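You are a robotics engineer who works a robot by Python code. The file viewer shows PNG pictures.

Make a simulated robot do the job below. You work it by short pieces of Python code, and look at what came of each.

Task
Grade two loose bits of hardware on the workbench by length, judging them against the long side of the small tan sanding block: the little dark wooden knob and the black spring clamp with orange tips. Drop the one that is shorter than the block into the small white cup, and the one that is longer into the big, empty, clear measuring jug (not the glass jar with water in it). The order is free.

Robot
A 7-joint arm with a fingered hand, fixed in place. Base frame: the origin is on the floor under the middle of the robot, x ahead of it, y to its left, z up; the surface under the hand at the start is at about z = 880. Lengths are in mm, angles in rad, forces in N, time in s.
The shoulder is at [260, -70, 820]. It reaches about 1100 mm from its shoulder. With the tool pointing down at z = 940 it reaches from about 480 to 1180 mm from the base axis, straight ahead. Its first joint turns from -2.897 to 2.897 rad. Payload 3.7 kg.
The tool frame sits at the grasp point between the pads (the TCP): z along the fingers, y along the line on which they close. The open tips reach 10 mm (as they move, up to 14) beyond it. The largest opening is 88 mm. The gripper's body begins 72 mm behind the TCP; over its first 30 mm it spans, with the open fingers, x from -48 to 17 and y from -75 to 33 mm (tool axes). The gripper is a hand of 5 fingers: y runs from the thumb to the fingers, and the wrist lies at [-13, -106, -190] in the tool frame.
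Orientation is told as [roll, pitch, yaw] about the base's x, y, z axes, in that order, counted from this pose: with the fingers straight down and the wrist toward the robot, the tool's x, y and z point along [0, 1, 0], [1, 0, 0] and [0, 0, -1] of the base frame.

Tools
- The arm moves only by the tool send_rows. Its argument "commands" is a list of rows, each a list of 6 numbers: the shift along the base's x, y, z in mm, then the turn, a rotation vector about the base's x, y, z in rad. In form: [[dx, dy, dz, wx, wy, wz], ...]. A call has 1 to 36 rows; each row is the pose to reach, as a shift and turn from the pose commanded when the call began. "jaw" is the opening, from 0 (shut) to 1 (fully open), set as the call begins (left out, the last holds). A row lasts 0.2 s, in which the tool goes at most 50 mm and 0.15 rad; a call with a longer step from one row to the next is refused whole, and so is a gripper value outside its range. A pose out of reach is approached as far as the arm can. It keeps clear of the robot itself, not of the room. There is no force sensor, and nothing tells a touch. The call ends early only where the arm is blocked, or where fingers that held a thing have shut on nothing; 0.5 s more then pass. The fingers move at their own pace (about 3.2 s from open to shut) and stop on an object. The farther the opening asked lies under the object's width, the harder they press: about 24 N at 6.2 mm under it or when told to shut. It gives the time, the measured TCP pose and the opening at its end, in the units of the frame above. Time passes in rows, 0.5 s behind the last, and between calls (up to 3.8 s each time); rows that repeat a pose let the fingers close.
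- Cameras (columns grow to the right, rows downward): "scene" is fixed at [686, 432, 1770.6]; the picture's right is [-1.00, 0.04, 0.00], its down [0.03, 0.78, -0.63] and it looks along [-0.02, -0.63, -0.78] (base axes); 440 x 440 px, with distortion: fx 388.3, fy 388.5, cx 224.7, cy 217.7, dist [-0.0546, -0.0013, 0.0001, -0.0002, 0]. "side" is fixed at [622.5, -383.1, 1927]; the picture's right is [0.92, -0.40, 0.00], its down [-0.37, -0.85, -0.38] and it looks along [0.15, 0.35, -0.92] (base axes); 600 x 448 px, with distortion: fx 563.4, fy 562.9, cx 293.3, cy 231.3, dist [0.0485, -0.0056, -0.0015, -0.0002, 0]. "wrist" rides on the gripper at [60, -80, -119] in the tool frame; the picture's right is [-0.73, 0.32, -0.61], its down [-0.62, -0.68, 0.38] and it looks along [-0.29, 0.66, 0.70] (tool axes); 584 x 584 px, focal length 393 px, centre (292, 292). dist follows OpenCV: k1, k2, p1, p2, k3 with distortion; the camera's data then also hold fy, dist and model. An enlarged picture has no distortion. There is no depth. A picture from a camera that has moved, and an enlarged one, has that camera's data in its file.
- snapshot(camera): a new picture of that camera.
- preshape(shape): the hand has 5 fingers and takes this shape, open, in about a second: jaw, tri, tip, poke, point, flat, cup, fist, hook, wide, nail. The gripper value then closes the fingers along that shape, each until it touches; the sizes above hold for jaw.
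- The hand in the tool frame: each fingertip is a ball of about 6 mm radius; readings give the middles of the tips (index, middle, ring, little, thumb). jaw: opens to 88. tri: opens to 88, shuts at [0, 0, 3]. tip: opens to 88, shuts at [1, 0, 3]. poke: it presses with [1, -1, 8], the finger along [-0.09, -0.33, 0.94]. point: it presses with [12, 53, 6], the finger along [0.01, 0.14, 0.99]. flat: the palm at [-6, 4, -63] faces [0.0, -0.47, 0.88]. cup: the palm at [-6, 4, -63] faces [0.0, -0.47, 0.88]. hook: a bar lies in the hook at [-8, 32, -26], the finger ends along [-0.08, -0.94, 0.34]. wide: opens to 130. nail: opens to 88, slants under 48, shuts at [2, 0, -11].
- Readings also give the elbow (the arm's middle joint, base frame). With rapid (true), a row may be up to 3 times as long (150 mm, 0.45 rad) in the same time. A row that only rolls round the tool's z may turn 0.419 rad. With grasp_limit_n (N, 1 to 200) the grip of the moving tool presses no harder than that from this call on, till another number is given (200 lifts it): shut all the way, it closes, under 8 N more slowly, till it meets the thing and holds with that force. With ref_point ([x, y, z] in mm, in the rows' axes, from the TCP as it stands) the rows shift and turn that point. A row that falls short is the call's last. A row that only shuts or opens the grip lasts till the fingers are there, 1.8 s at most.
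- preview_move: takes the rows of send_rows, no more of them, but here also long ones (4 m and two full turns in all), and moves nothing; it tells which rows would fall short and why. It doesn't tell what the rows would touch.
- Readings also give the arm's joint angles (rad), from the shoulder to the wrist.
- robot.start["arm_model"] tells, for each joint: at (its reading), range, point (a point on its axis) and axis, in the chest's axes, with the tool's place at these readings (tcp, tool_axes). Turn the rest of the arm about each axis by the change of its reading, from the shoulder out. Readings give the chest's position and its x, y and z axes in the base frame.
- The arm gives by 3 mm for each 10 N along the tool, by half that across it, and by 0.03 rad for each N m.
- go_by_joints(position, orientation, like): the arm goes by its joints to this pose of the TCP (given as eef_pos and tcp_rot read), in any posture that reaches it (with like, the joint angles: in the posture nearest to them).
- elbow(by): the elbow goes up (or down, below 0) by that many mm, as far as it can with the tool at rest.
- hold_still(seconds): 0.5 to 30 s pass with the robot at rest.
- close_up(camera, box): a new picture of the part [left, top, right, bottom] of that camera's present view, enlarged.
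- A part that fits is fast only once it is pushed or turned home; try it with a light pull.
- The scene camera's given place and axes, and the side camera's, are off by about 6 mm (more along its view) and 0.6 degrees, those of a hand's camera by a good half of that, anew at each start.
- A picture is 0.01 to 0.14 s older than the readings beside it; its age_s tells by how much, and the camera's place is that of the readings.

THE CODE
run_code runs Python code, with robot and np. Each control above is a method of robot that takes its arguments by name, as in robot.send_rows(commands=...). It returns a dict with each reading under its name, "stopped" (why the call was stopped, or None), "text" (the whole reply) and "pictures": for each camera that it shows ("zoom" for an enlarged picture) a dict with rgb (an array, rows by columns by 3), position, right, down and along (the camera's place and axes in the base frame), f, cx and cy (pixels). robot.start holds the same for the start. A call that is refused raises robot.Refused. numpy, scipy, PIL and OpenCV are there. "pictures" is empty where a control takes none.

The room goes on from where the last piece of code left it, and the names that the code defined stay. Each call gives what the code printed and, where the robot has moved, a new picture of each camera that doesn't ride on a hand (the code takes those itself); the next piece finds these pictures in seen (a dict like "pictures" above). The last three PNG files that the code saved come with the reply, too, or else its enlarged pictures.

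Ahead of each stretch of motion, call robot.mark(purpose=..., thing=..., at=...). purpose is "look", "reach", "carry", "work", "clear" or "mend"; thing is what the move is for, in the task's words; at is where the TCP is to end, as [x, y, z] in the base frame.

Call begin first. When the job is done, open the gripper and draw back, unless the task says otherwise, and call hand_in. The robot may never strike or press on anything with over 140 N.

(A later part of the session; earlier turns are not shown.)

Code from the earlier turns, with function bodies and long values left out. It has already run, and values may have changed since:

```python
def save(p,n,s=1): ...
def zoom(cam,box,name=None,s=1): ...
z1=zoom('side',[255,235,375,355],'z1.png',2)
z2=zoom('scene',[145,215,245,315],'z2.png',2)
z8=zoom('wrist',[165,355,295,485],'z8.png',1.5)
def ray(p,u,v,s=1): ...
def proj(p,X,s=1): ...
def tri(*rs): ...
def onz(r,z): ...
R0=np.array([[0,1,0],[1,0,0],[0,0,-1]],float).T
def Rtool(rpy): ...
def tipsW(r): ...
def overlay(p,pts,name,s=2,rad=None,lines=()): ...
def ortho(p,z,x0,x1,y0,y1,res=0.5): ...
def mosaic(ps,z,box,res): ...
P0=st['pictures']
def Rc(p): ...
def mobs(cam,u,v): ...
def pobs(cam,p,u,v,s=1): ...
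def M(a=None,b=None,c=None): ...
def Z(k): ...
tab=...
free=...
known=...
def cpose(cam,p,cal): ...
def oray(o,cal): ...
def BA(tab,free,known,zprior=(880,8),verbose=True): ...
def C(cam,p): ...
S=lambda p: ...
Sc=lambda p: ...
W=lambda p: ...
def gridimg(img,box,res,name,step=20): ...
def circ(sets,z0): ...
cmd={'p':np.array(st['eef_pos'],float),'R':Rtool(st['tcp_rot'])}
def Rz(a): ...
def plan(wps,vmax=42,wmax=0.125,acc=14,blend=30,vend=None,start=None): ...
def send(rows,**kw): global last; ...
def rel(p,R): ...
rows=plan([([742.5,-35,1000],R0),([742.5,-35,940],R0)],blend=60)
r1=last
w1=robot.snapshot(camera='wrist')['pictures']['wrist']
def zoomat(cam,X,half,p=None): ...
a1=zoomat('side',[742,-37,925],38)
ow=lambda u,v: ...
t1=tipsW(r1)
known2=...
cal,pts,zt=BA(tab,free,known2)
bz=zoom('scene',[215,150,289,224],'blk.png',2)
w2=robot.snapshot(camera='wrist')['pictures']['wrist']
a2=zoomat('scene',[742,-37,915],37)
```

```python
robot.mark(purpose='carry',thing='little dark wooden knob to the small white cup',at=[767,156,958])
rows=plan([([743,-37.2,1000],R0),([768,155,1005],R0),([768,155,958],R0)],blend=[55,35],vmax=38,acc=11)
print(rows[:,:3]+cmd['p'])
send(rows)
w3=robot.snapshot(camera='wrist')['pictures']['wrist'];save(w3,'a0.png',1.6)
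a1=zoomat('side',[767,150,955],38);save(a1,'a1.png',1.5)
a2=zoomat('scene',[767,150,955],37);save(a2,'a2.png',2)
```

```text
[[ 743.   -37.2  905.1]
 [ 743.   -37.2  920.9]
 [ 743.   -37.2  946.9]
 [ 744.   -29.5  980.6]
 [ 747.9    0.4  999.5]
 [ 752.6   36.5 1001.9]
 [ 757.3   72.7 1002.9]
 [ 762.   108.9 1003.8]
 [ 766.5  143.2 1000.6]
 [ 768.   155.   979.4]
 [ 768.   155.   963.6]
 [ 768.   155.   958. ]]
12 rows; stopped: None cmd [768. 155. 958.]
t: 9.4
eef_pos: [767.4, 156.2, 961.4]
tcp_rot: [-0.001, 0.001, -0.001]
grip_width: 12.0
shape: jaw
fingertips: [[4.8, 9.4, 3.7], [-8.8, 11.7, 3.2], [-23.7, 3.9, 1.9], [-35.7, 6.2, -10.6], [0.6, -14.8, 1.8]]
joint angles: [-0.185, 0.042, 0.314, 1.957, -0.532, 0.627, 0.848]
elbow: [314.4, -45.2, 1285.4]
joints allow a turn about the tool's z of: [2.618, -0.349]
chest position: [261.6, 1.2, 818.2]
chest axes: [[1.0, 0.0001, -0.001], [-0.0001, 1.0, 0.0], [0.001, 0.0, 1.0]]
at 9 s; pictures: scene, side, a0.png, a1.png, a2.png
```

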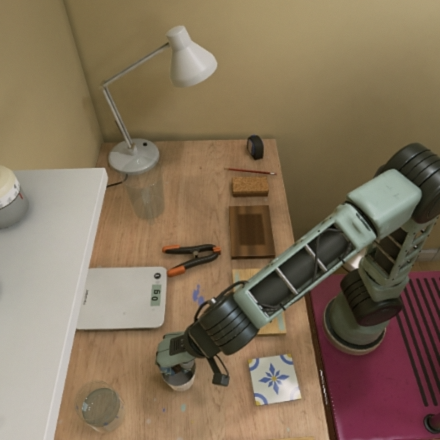

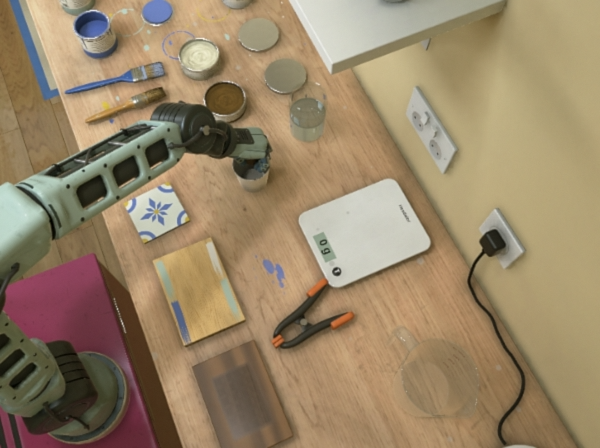

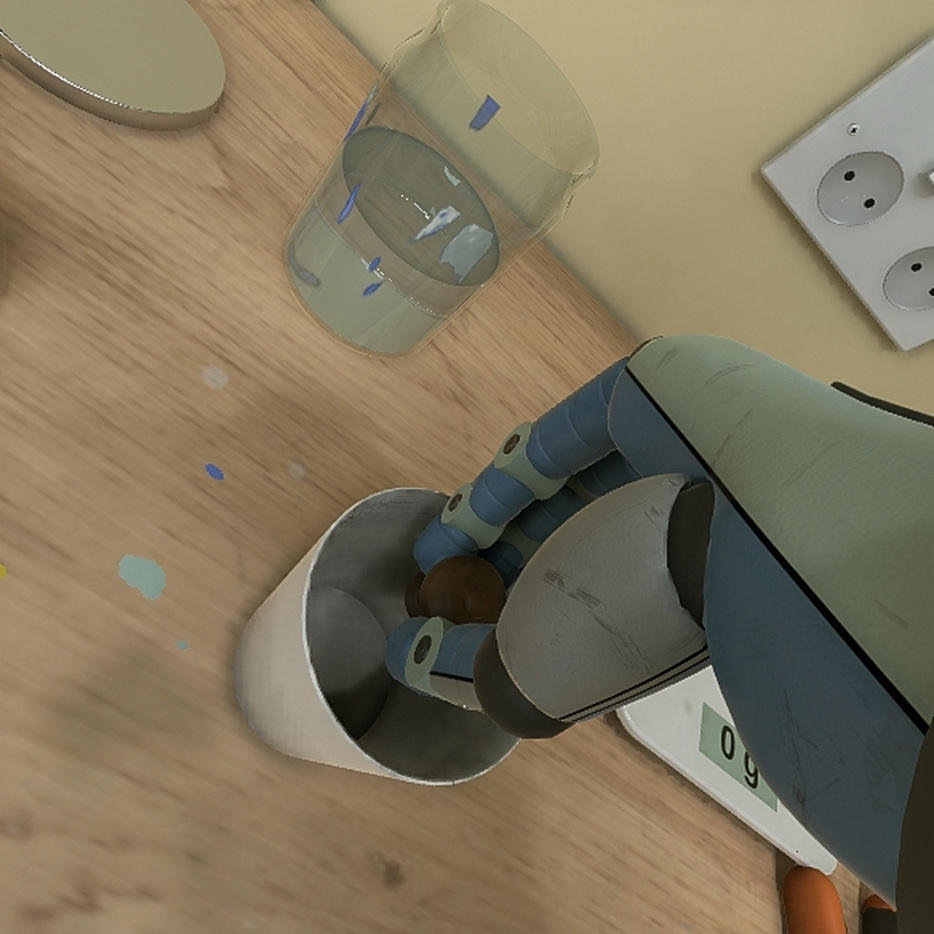

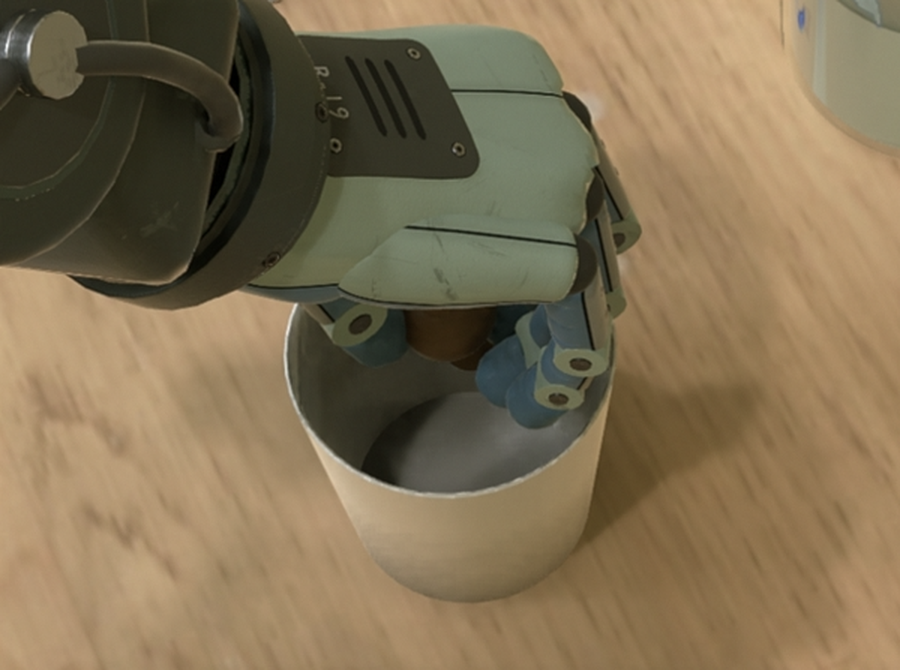

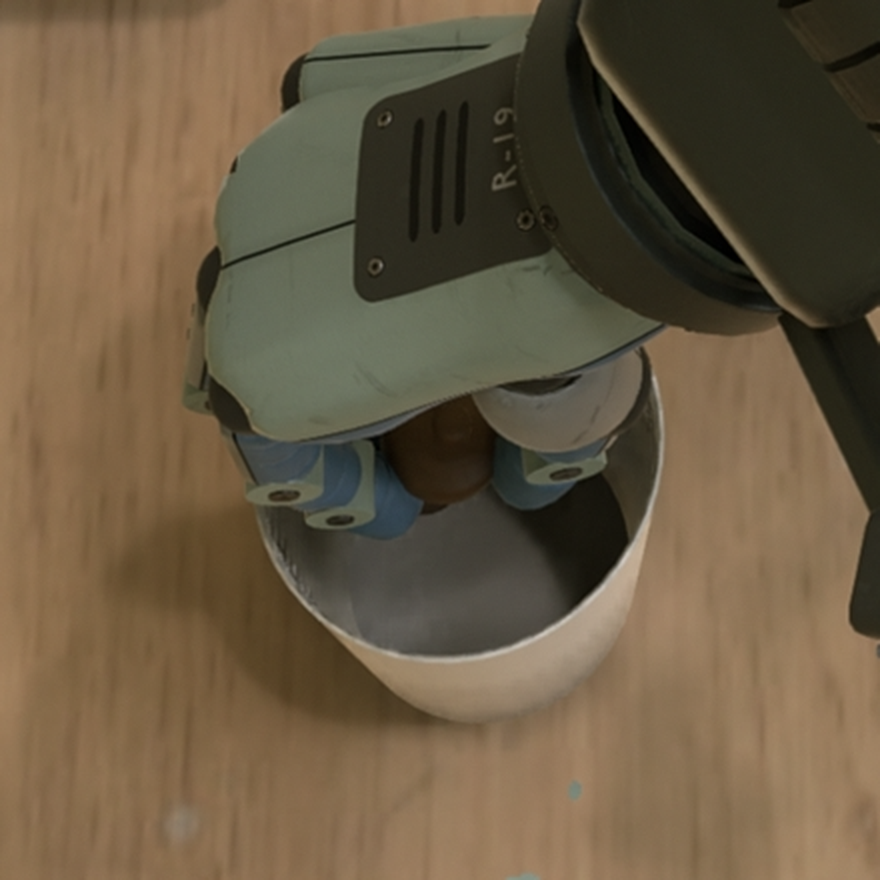

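```python
robot.mark(purpose='clear',thing='little dark wooden knob, dropped into the small white cup',at=[767,156,960])
send([[0]*6],jaw=0.46)
a2=zoomat('scene',[767,150,930],37);save(a2,'a2.png',2)
w4=robot.snapshot(camera='wrist')['pictures']['wrist'];save(w4,'a0.png',1.6)
b=(650,860,-230,-80)
gridimg(ortho(S(z1),894,*b,0.2),b,0.2,'o1.png',10)
```

```text
1 rows; stopped: None cmd [768. 155. 958.]
t: 10.8
eef_pos: [767.4, 155.9, 961.7]
tcp_rot: [-0.001, 0.001, -0.001]
grip_width: 39.1
shape: jaw
fingertips: [[5.6, 26.4, 2.3], [-9.2, 25.6, 3.2], [-22.5, 26.1, 0.6], [-35.4, 28.4, -10.4], [-1.0, -27.6, 1.7]]
joint angles: [-0.185, 0.042, 0.312, 1.957, -0.531, 0.628, 0.846]
elbow: [314.4, -45.2, 1285.4]
joints allow a turn about the tool's z of: [2.618, -0.349]
chest position: [261.6, 1.2, 818.2]
chest axes: [[1.0, 0.0, -0.001], [0.0, 1.0, 0.0], [0.001, 0.0, 1.0]]
at 11 s; pictures: scene, side, a2.png, a0.png, o1.png
```

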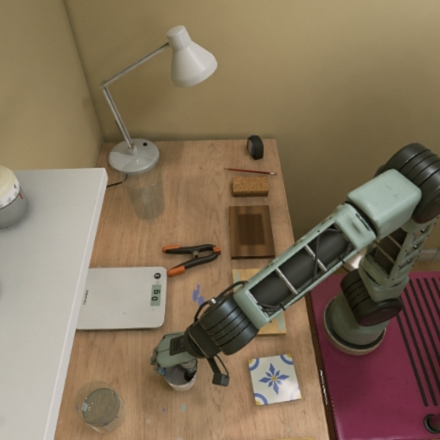

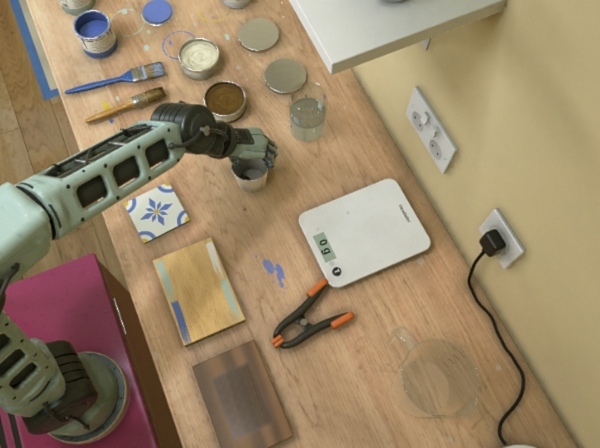

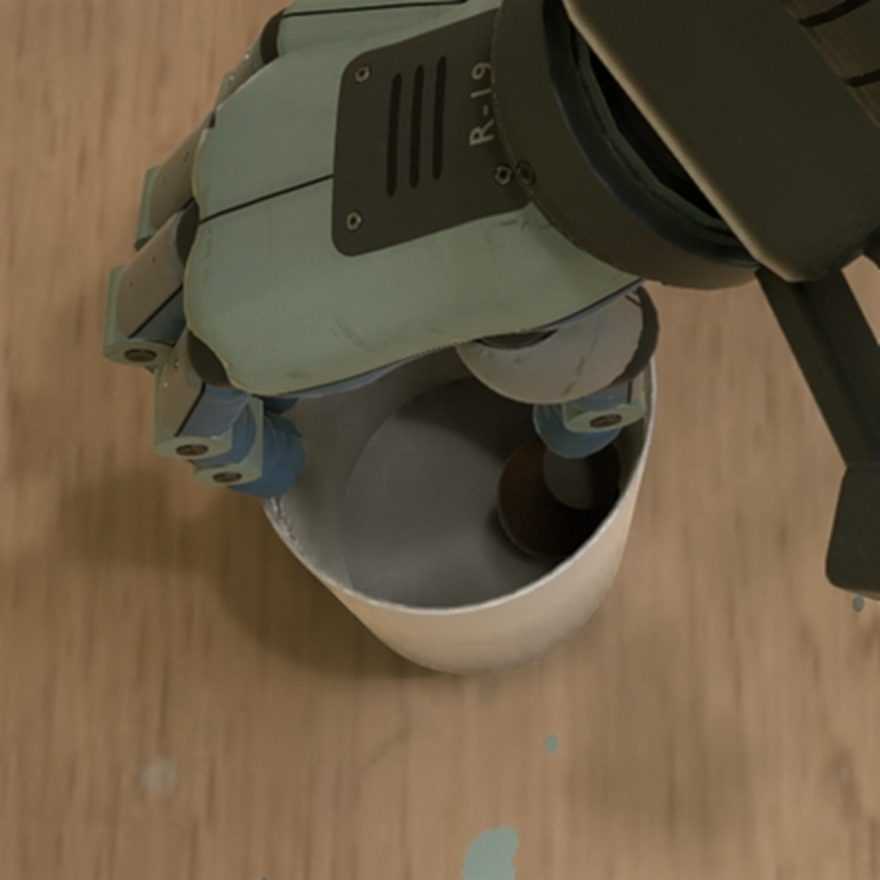

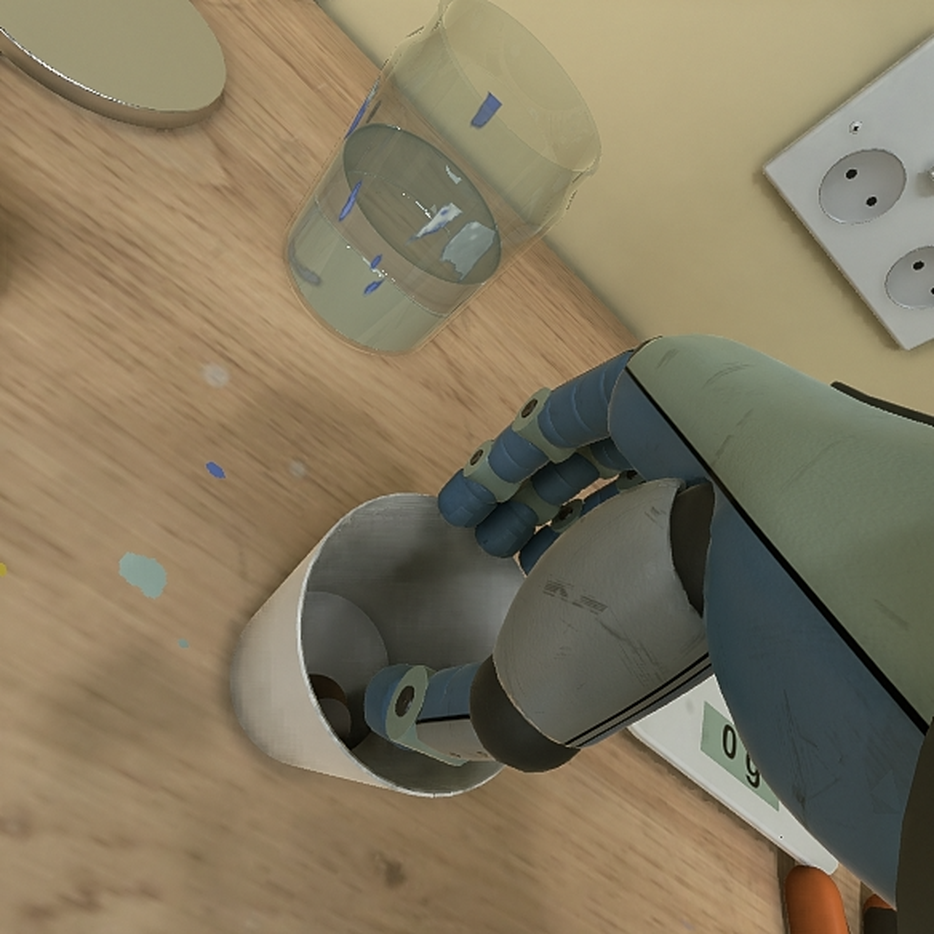

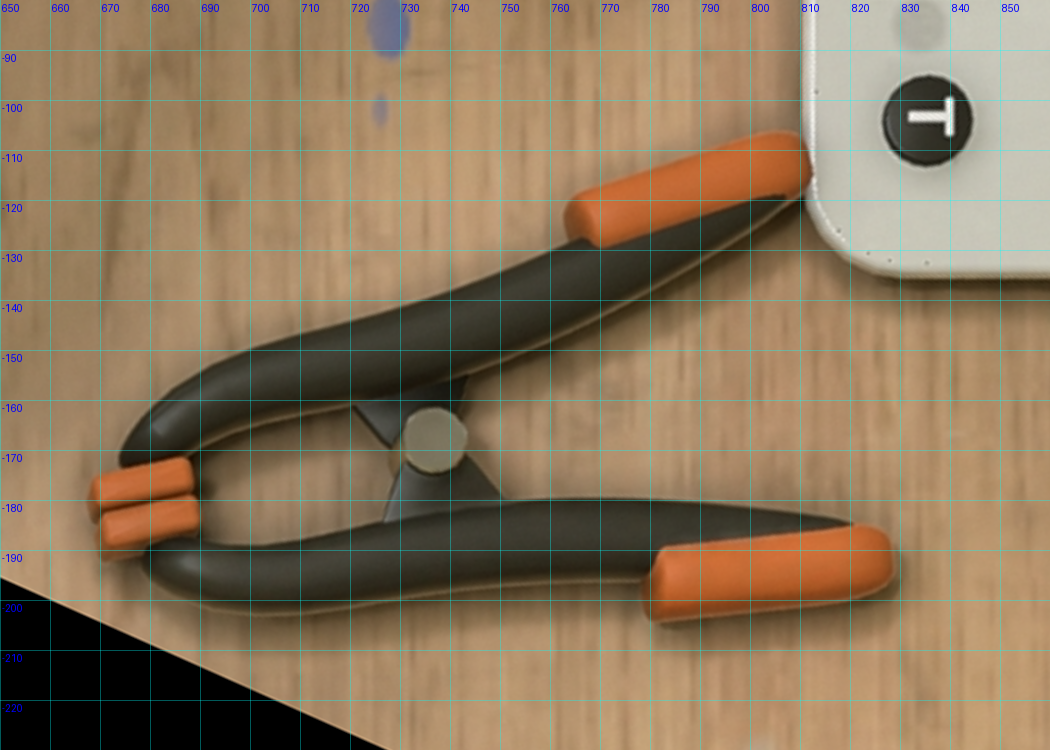

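```python
robot.mark(purpose='reach',thing='black spring clamp with orange tips',at=[806,-191.5,896])
Rg=Rz(-85)@R0
rows=plan([([768,155,1003],R0),([806,-191.5,995],Rg),([806,-191.5,932],Rg)],blend=[25,45],vmax=45,wmax=0.145)
print(robot.preview_move(commands=rows.tolist())['text'])
send(rows)
r2=last
w5=robot.snapshot(camera='wrist')['pictures']['wrist']
a1=zoomat('side',[790,-185,910],50);a2=zoomat('scene',[790,-185,910],45)
t=tipsW(r2);t2=t-[0,0,r2['eef_pos'][2]-896]
overlay(W(w5),t2,'a0.png',1.6,6);overlay(S(a1),np.r_[t,t2],'a1.png',2,6);overlay(Sc(a2),t2,'a2.png',2,6)
```

```text
every row is in reach
fingertips at the last pose, as now bent (base frame): [[812.0, -215.0, 930.0], [798.0, -217.0, 930.0], [784.0, -218.0, 932.0], [773.0, -222.0, 943.0], [803.0, -163.0, 931.0]]
16 rows; stopped: None cmd [ 806.  -191.5  932. ]
t: 14.4
eef_pos: [806.5, -190.6, 934.5]
tcp_rot: [-0.002, 0.0, -1.482]
grip_width: 39.6
shape: jaw
fingertips: [[5.6, 26.4, 2.3], [-9.2, 25.6, 3.2], [-22.5, 26.1, 0.6], [-35.4, 28.4, -10.4], [-1.0, -27.6, 1.7]]
joint angles: [0.047, 0.199, 0.019, 1.826, -0.719, 1.147, 1.772]
elbow: [392.5, -75.0, 1266.1]
joints allow a turn about the tool's z of: [2.094, -1.047]
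chest position: [261.7, 0.9, 818.2]
chest axes: [[1.0, -0.0001, -0.0011], [0.0001, 1.0, 0.0004], [0.0011, -0.0004, 1.0]]
at 14 s; pictures: scene, side, a0.png, a1.png, a2.png
```

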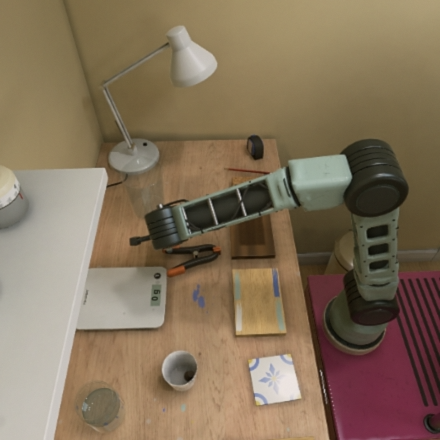

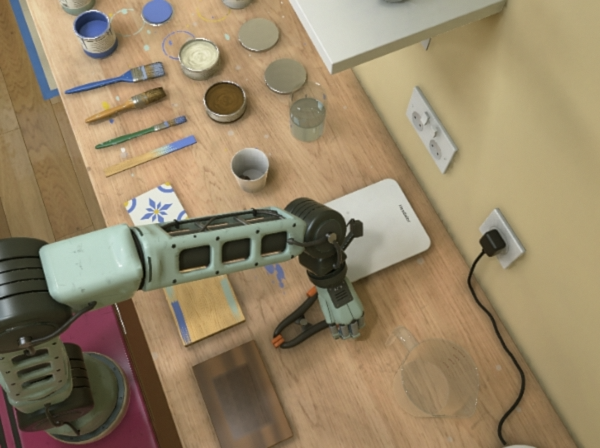

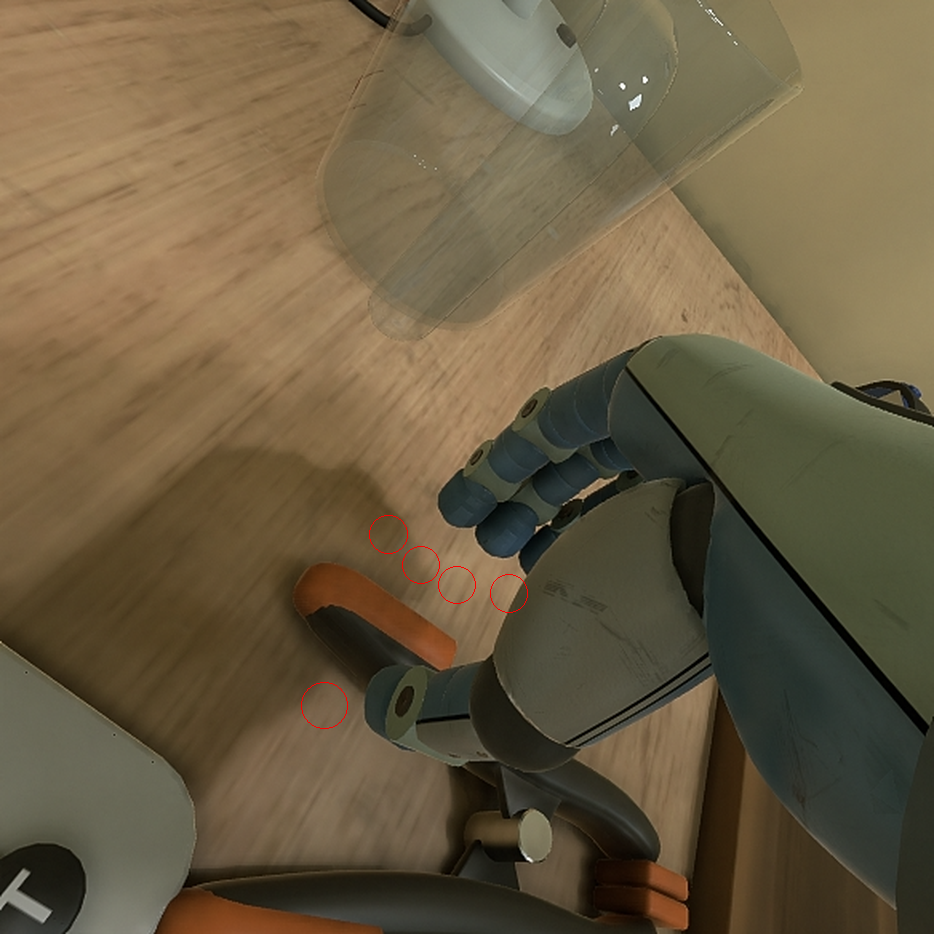

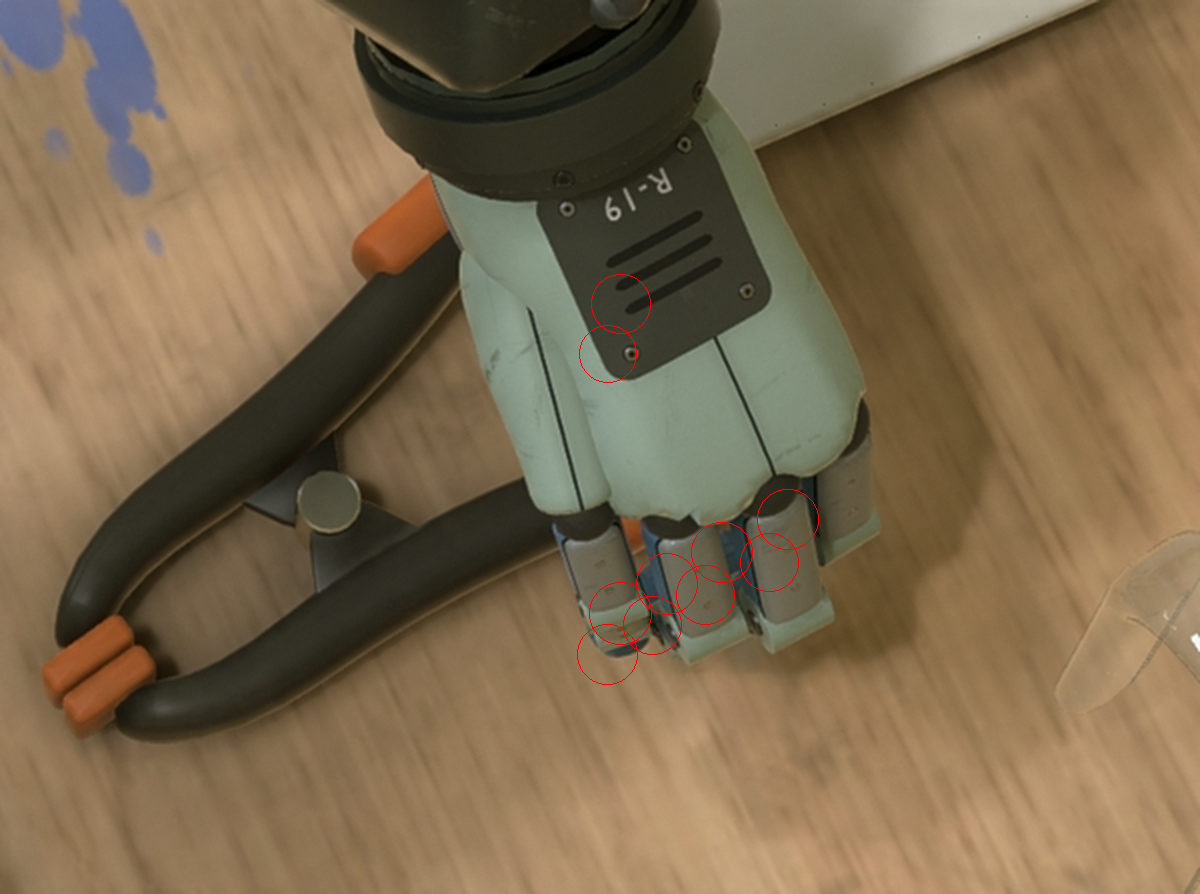

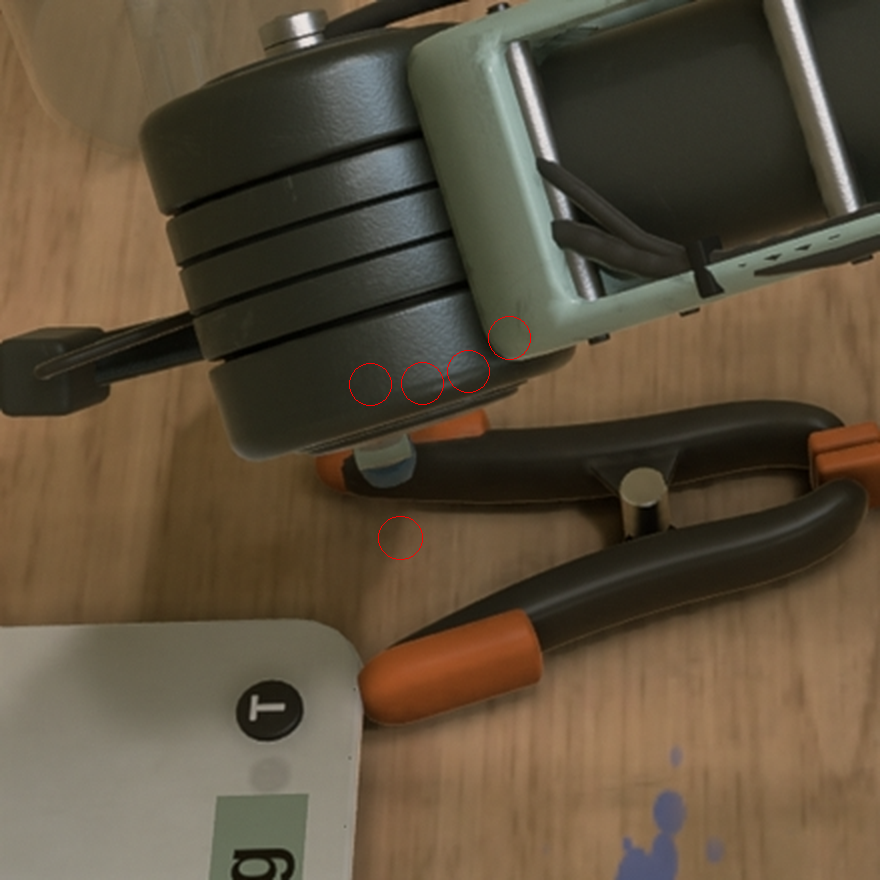

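```python
X,e=tri(ray(W(w5),535,836,1.6),ray(S(z1),516,647,2),ray(Sc(z2),449,331,2));print('pin',X,e)
assert e.max()<2.5
send(plan([([806.5,-192.7,894],Rg)]))
if 893<last['eef_pos'][2]<897.5:
    send([[0]*6],jaw=0,grasp_limit_n=200)
r3=last
w6=robot.snapshot(camera='wrist')['pictures']['wrist'];save(w6,'a0.png',1.6)
g1=zoomat('side',[760,-175,900],50);g2=zoomat('scene',[760,-175,900],45);save(g1,'a1.png',2);save(g2,'a2.png',2)
```

```text
pin [ 735.2 -169.   906.2] [2.1 1.2 1.2]
4 rows; stopped: None cmd [ 806.5 -192.7  894. ]
t: 15.5
eef_pos: [804.9, -192.2, 895.3]
tcp_rot: [-0.002, 0.0, -1.482]
grip_width: 39.6
shape: jaw
fingertips: [[5.6, 26.4, 2.3], [-9.2, 25.6, 3.2], [-22.5, 26.1, 0.6], [-35.4, 28.4, -10.4], [-1.0, -27.6, 1.7]]
joint angles: [0.042, 0.23, 0.01, 1.885, -0.749, 1.077, 1.834]
elbow: [407.5, -77.0, 1264.6]
joints allow a turn about the tool's z of: [2.269, -1.047]
chest position: [261.7, 0.9, 818.2]
chest axes: [[1.0, 0.0, -0.0011], [0.0, 1.0, 0.0004], [0.0011, -0.0004, 1.0]]
1 rows; stopped: None cmd [ 806.5 -192.7  894. ]
t: 17.6
eef_pos: [805.6, -192.3, 895.9]
tcp_rot: [0.001, 0.002, -1.479]
grip_width: 4.0
shape: jaw
fingertips: [[4.3, 7.4, 4.9], [-9.5, 6.7, 3.1], [-23.4, 4.6, 1.5], [-36.4, 3.2, -10.3], [1.8, -12.7, 2.4]]
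joint angles: [0.042, 0.229, 0.01, 1.885, -0.747, 1.075, 1.833]
elbow: [403.0, -76.9, 1265.9]
joints allow a turn about the tool's z of: [2.269, -1.047]
chest position: [261.7, 1.0, 818.2]
chest axes: [[1.0, 0.0, -0.0011], [0.0, 1.0, 0.0003], [0.0011, -0.0003, 1.0]]
at 18 s; pictures: scene, side, a0.png, a1.png, a2.png
```

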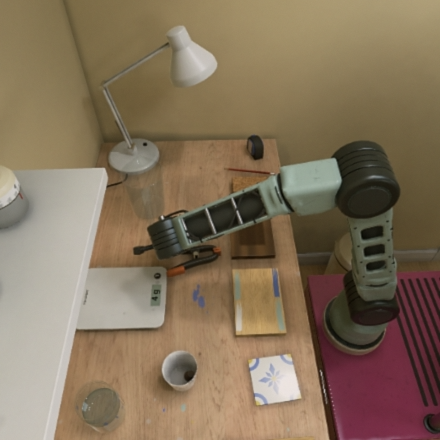

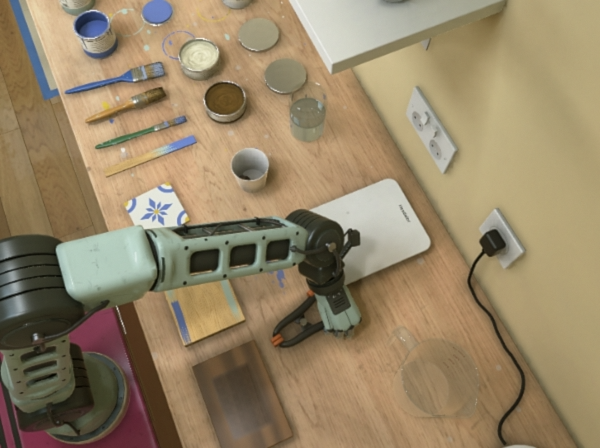

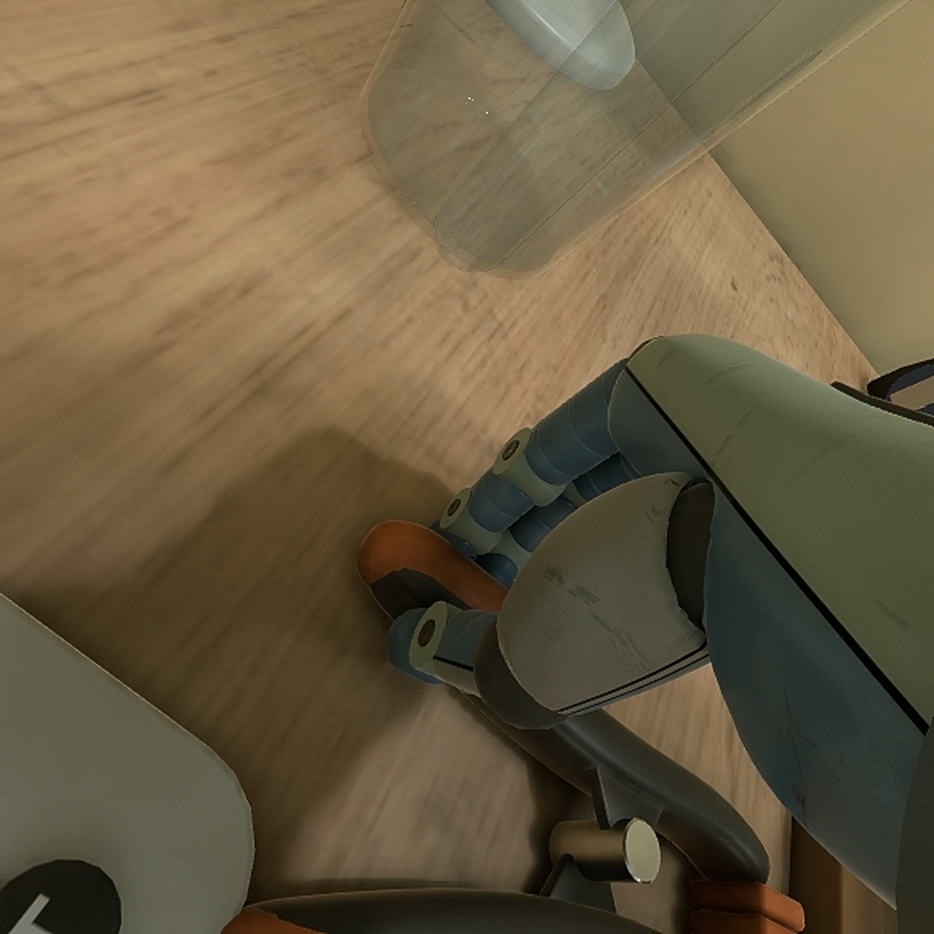

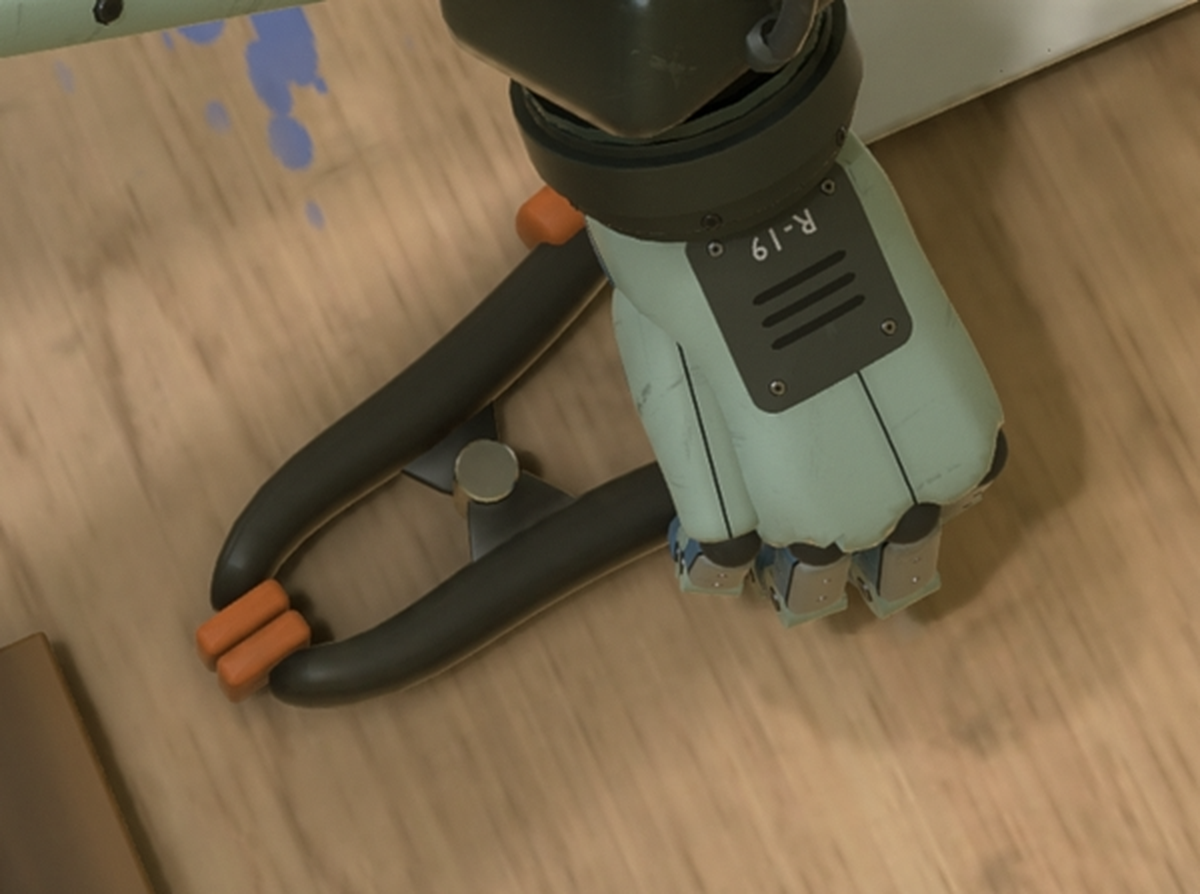

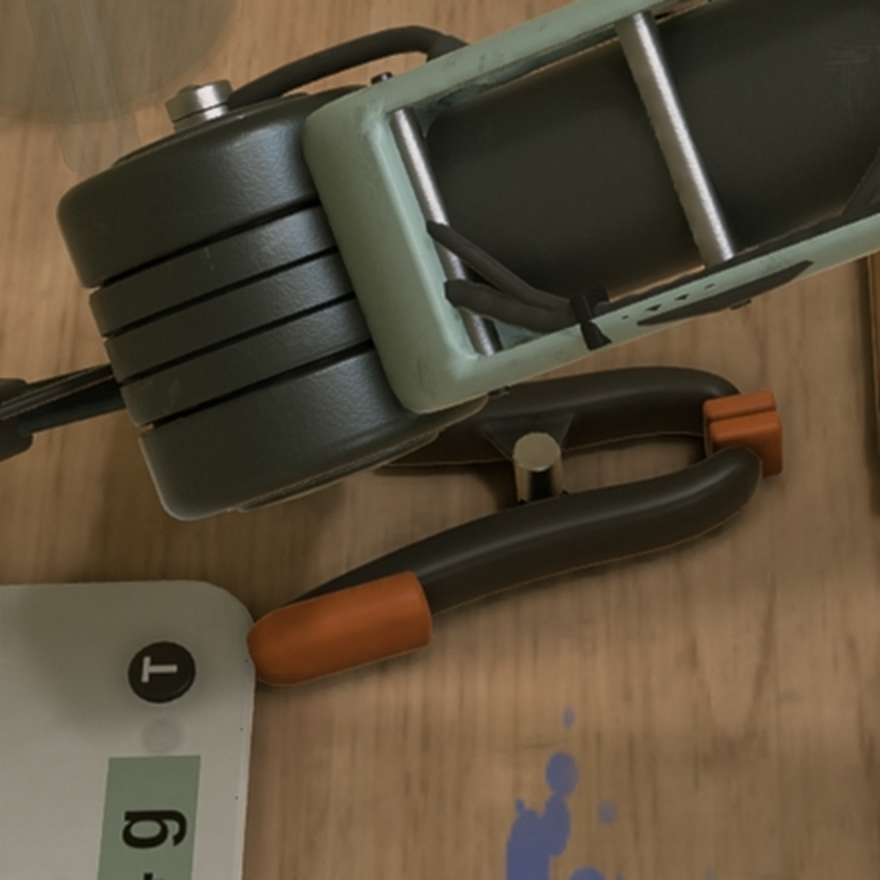

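```python
print('pin',*tri(ray(W(w6),642,850,1.6),ray(S(g1),487,469,2),ray(Sc(g2),538,452,2)))
up=[(668,-178),(674,-171),(681,-160),(700,-149.5),(730,-141),(764,-128),(763,-120),(803,-106),(809,-107),(812,-114),(810,-119),(780,-137),(750,-151.5),(720,-160),(690,-169)]
lo=[(670,-189),(680,-196),(690,-201),(705,-202),(740,-197.5),(779,-195.5),(780,-203.5),(823,-199),(828,-193),(826,-186),(820,-184.5),(790,-180.5),(750,-180),(725,-185),(690,-188)]
outl=[np.array([(x,y,894) for x,y in L],float) for L in (up,lo)]
overlay(W(w6),tipsW(r3),'a0.png',1.6,6,lines=outl)
overlay(W(w5),tipsW(r2),'a1.png',1.6,6,lines=outl)
gz=zoom('wrist',[200,290,360,450]);overlay(W(gz),tipsW(r3),'a2.png',1.6,6,lines=outl)
```

```text
pin [ 735.  -168.1  905.2] [1.5 0.8 0.9]
at 18 s; pictures: a0.png, a1.png, a2.png
```

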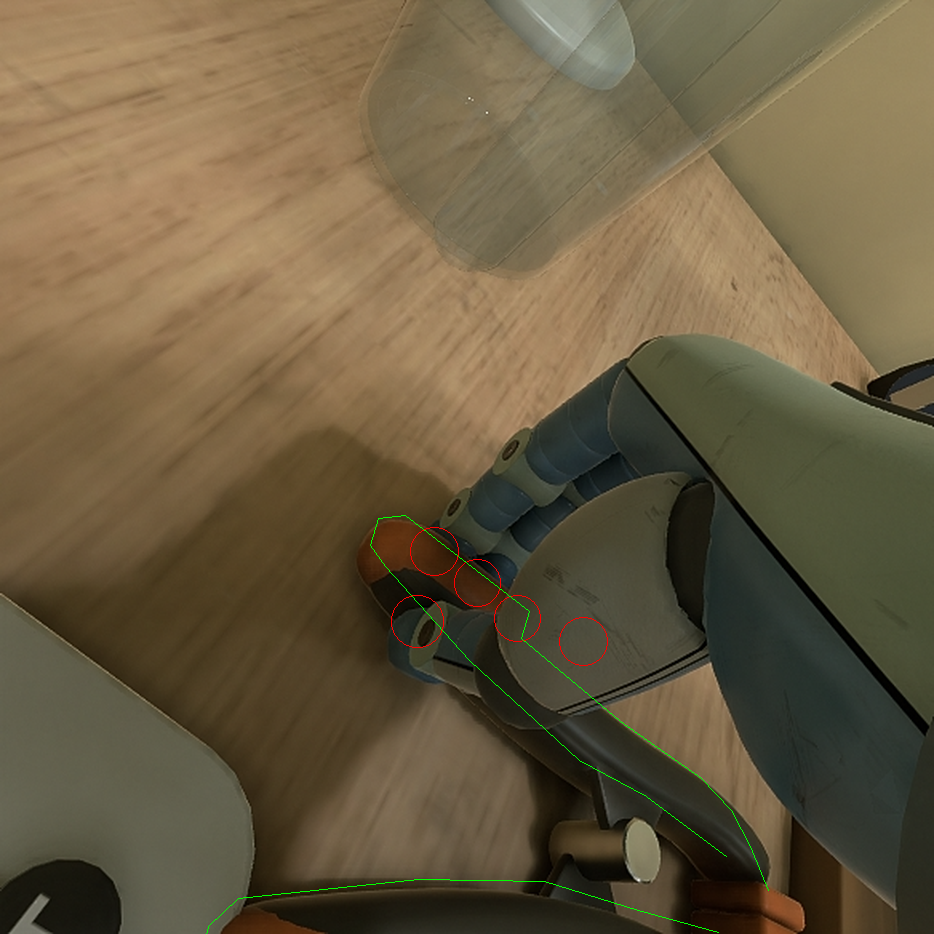

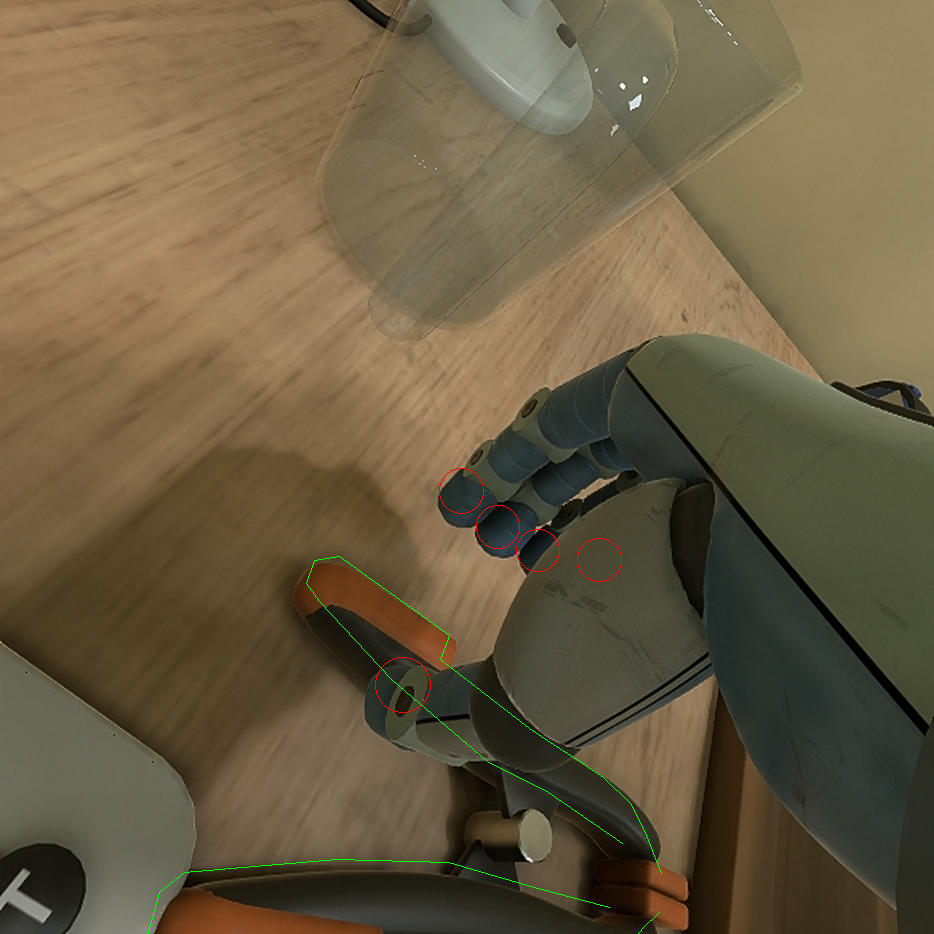

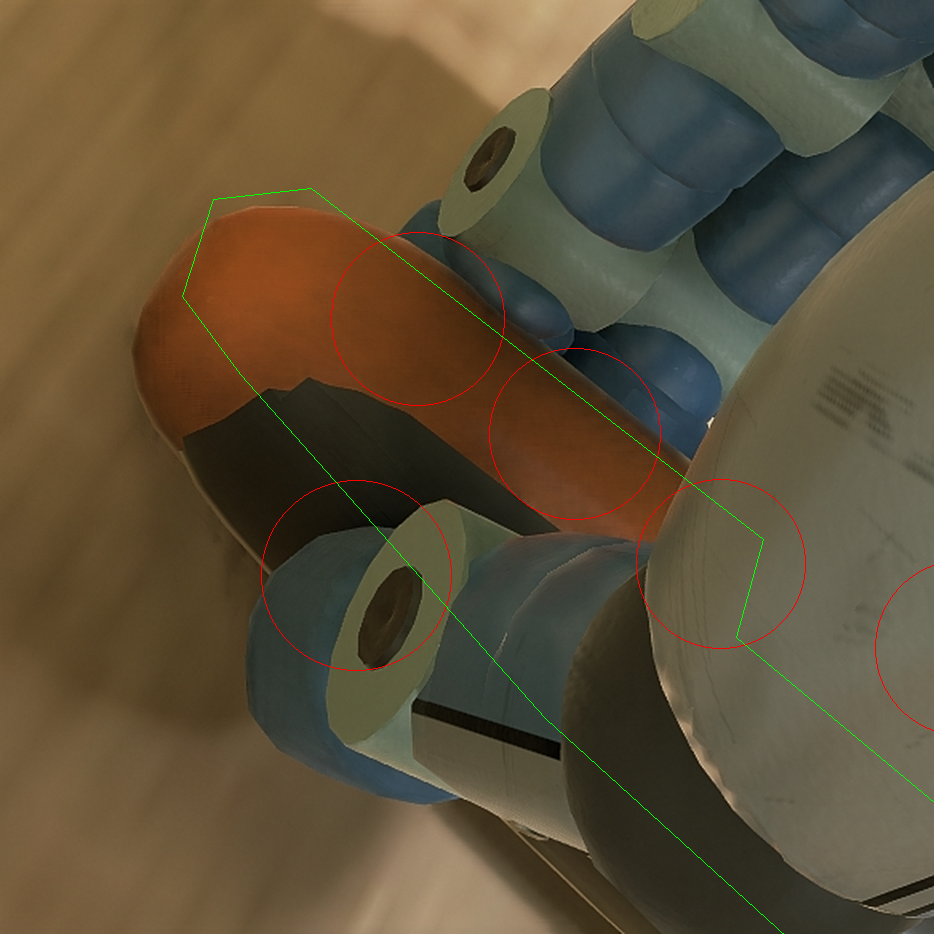

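```python
robot.mark(purpose='carry',thing='black spring clamp to the big clear measuring jug',at=[892,-394,1072])
rows=plan([([796,-192.7,975],Rg)],vmax=25,acc=8)
print(rows[:,:3])
send(rows)
r4=last
w7=robot.snapshot(camera='wrist')['pictures']['wrist'];save(w7,'a0.png',1.6)
g1=zoomat('side',[750,-175,965],55);g2=zoomat('scene',[750,-175,965],50);save(g1,'a1.png',2);save(g2,'a2.png',2)
```

```text
[[ -0.4   0.    3.5]
 [ -1.7   0.   13.4]
 [ -3.9   0.   29.9]
 [ -6.6   0.   51.1]
 [ -8.8   0.   67.6]
 [-10.1   0.   77.5]
 [-10.5   0.   81. ]]
7 rows; stopped: None cmd [ 796.  -192.7  975. ]
t: 19.3
eef_pos: [795.1, -190.8, 976.9]
tcp_rot: [-0.001, 0.0, -1.483]
grip_width: 3.7
shape: jaw
fingertips: [[4.3, 7.4, 4.9], [-9.5, 6.7, 3.1], [-22.6, 5.0, -0.2], [-36.4, 3.2, -10.3], [1.3, -13.0, 2.8]]
joint angles: [0.042, 0.152, 0.012, 1.782, -0.693, 1.211, 1.705]
elbow: [373.4, -73.0, 1275.5]
joints allow a turn about the tool's z of: [1.92, -4.538]
chest position: [261.7, 0.9, 818.2]
chest axes: [[1.0, 0.0, -0.0011], [0.0, 1.0, 0.0004], [0.0011, -0.0004, 1.0]]
at 19 s; pictures: scene, side, a0.png, a1.png, a2.png
```

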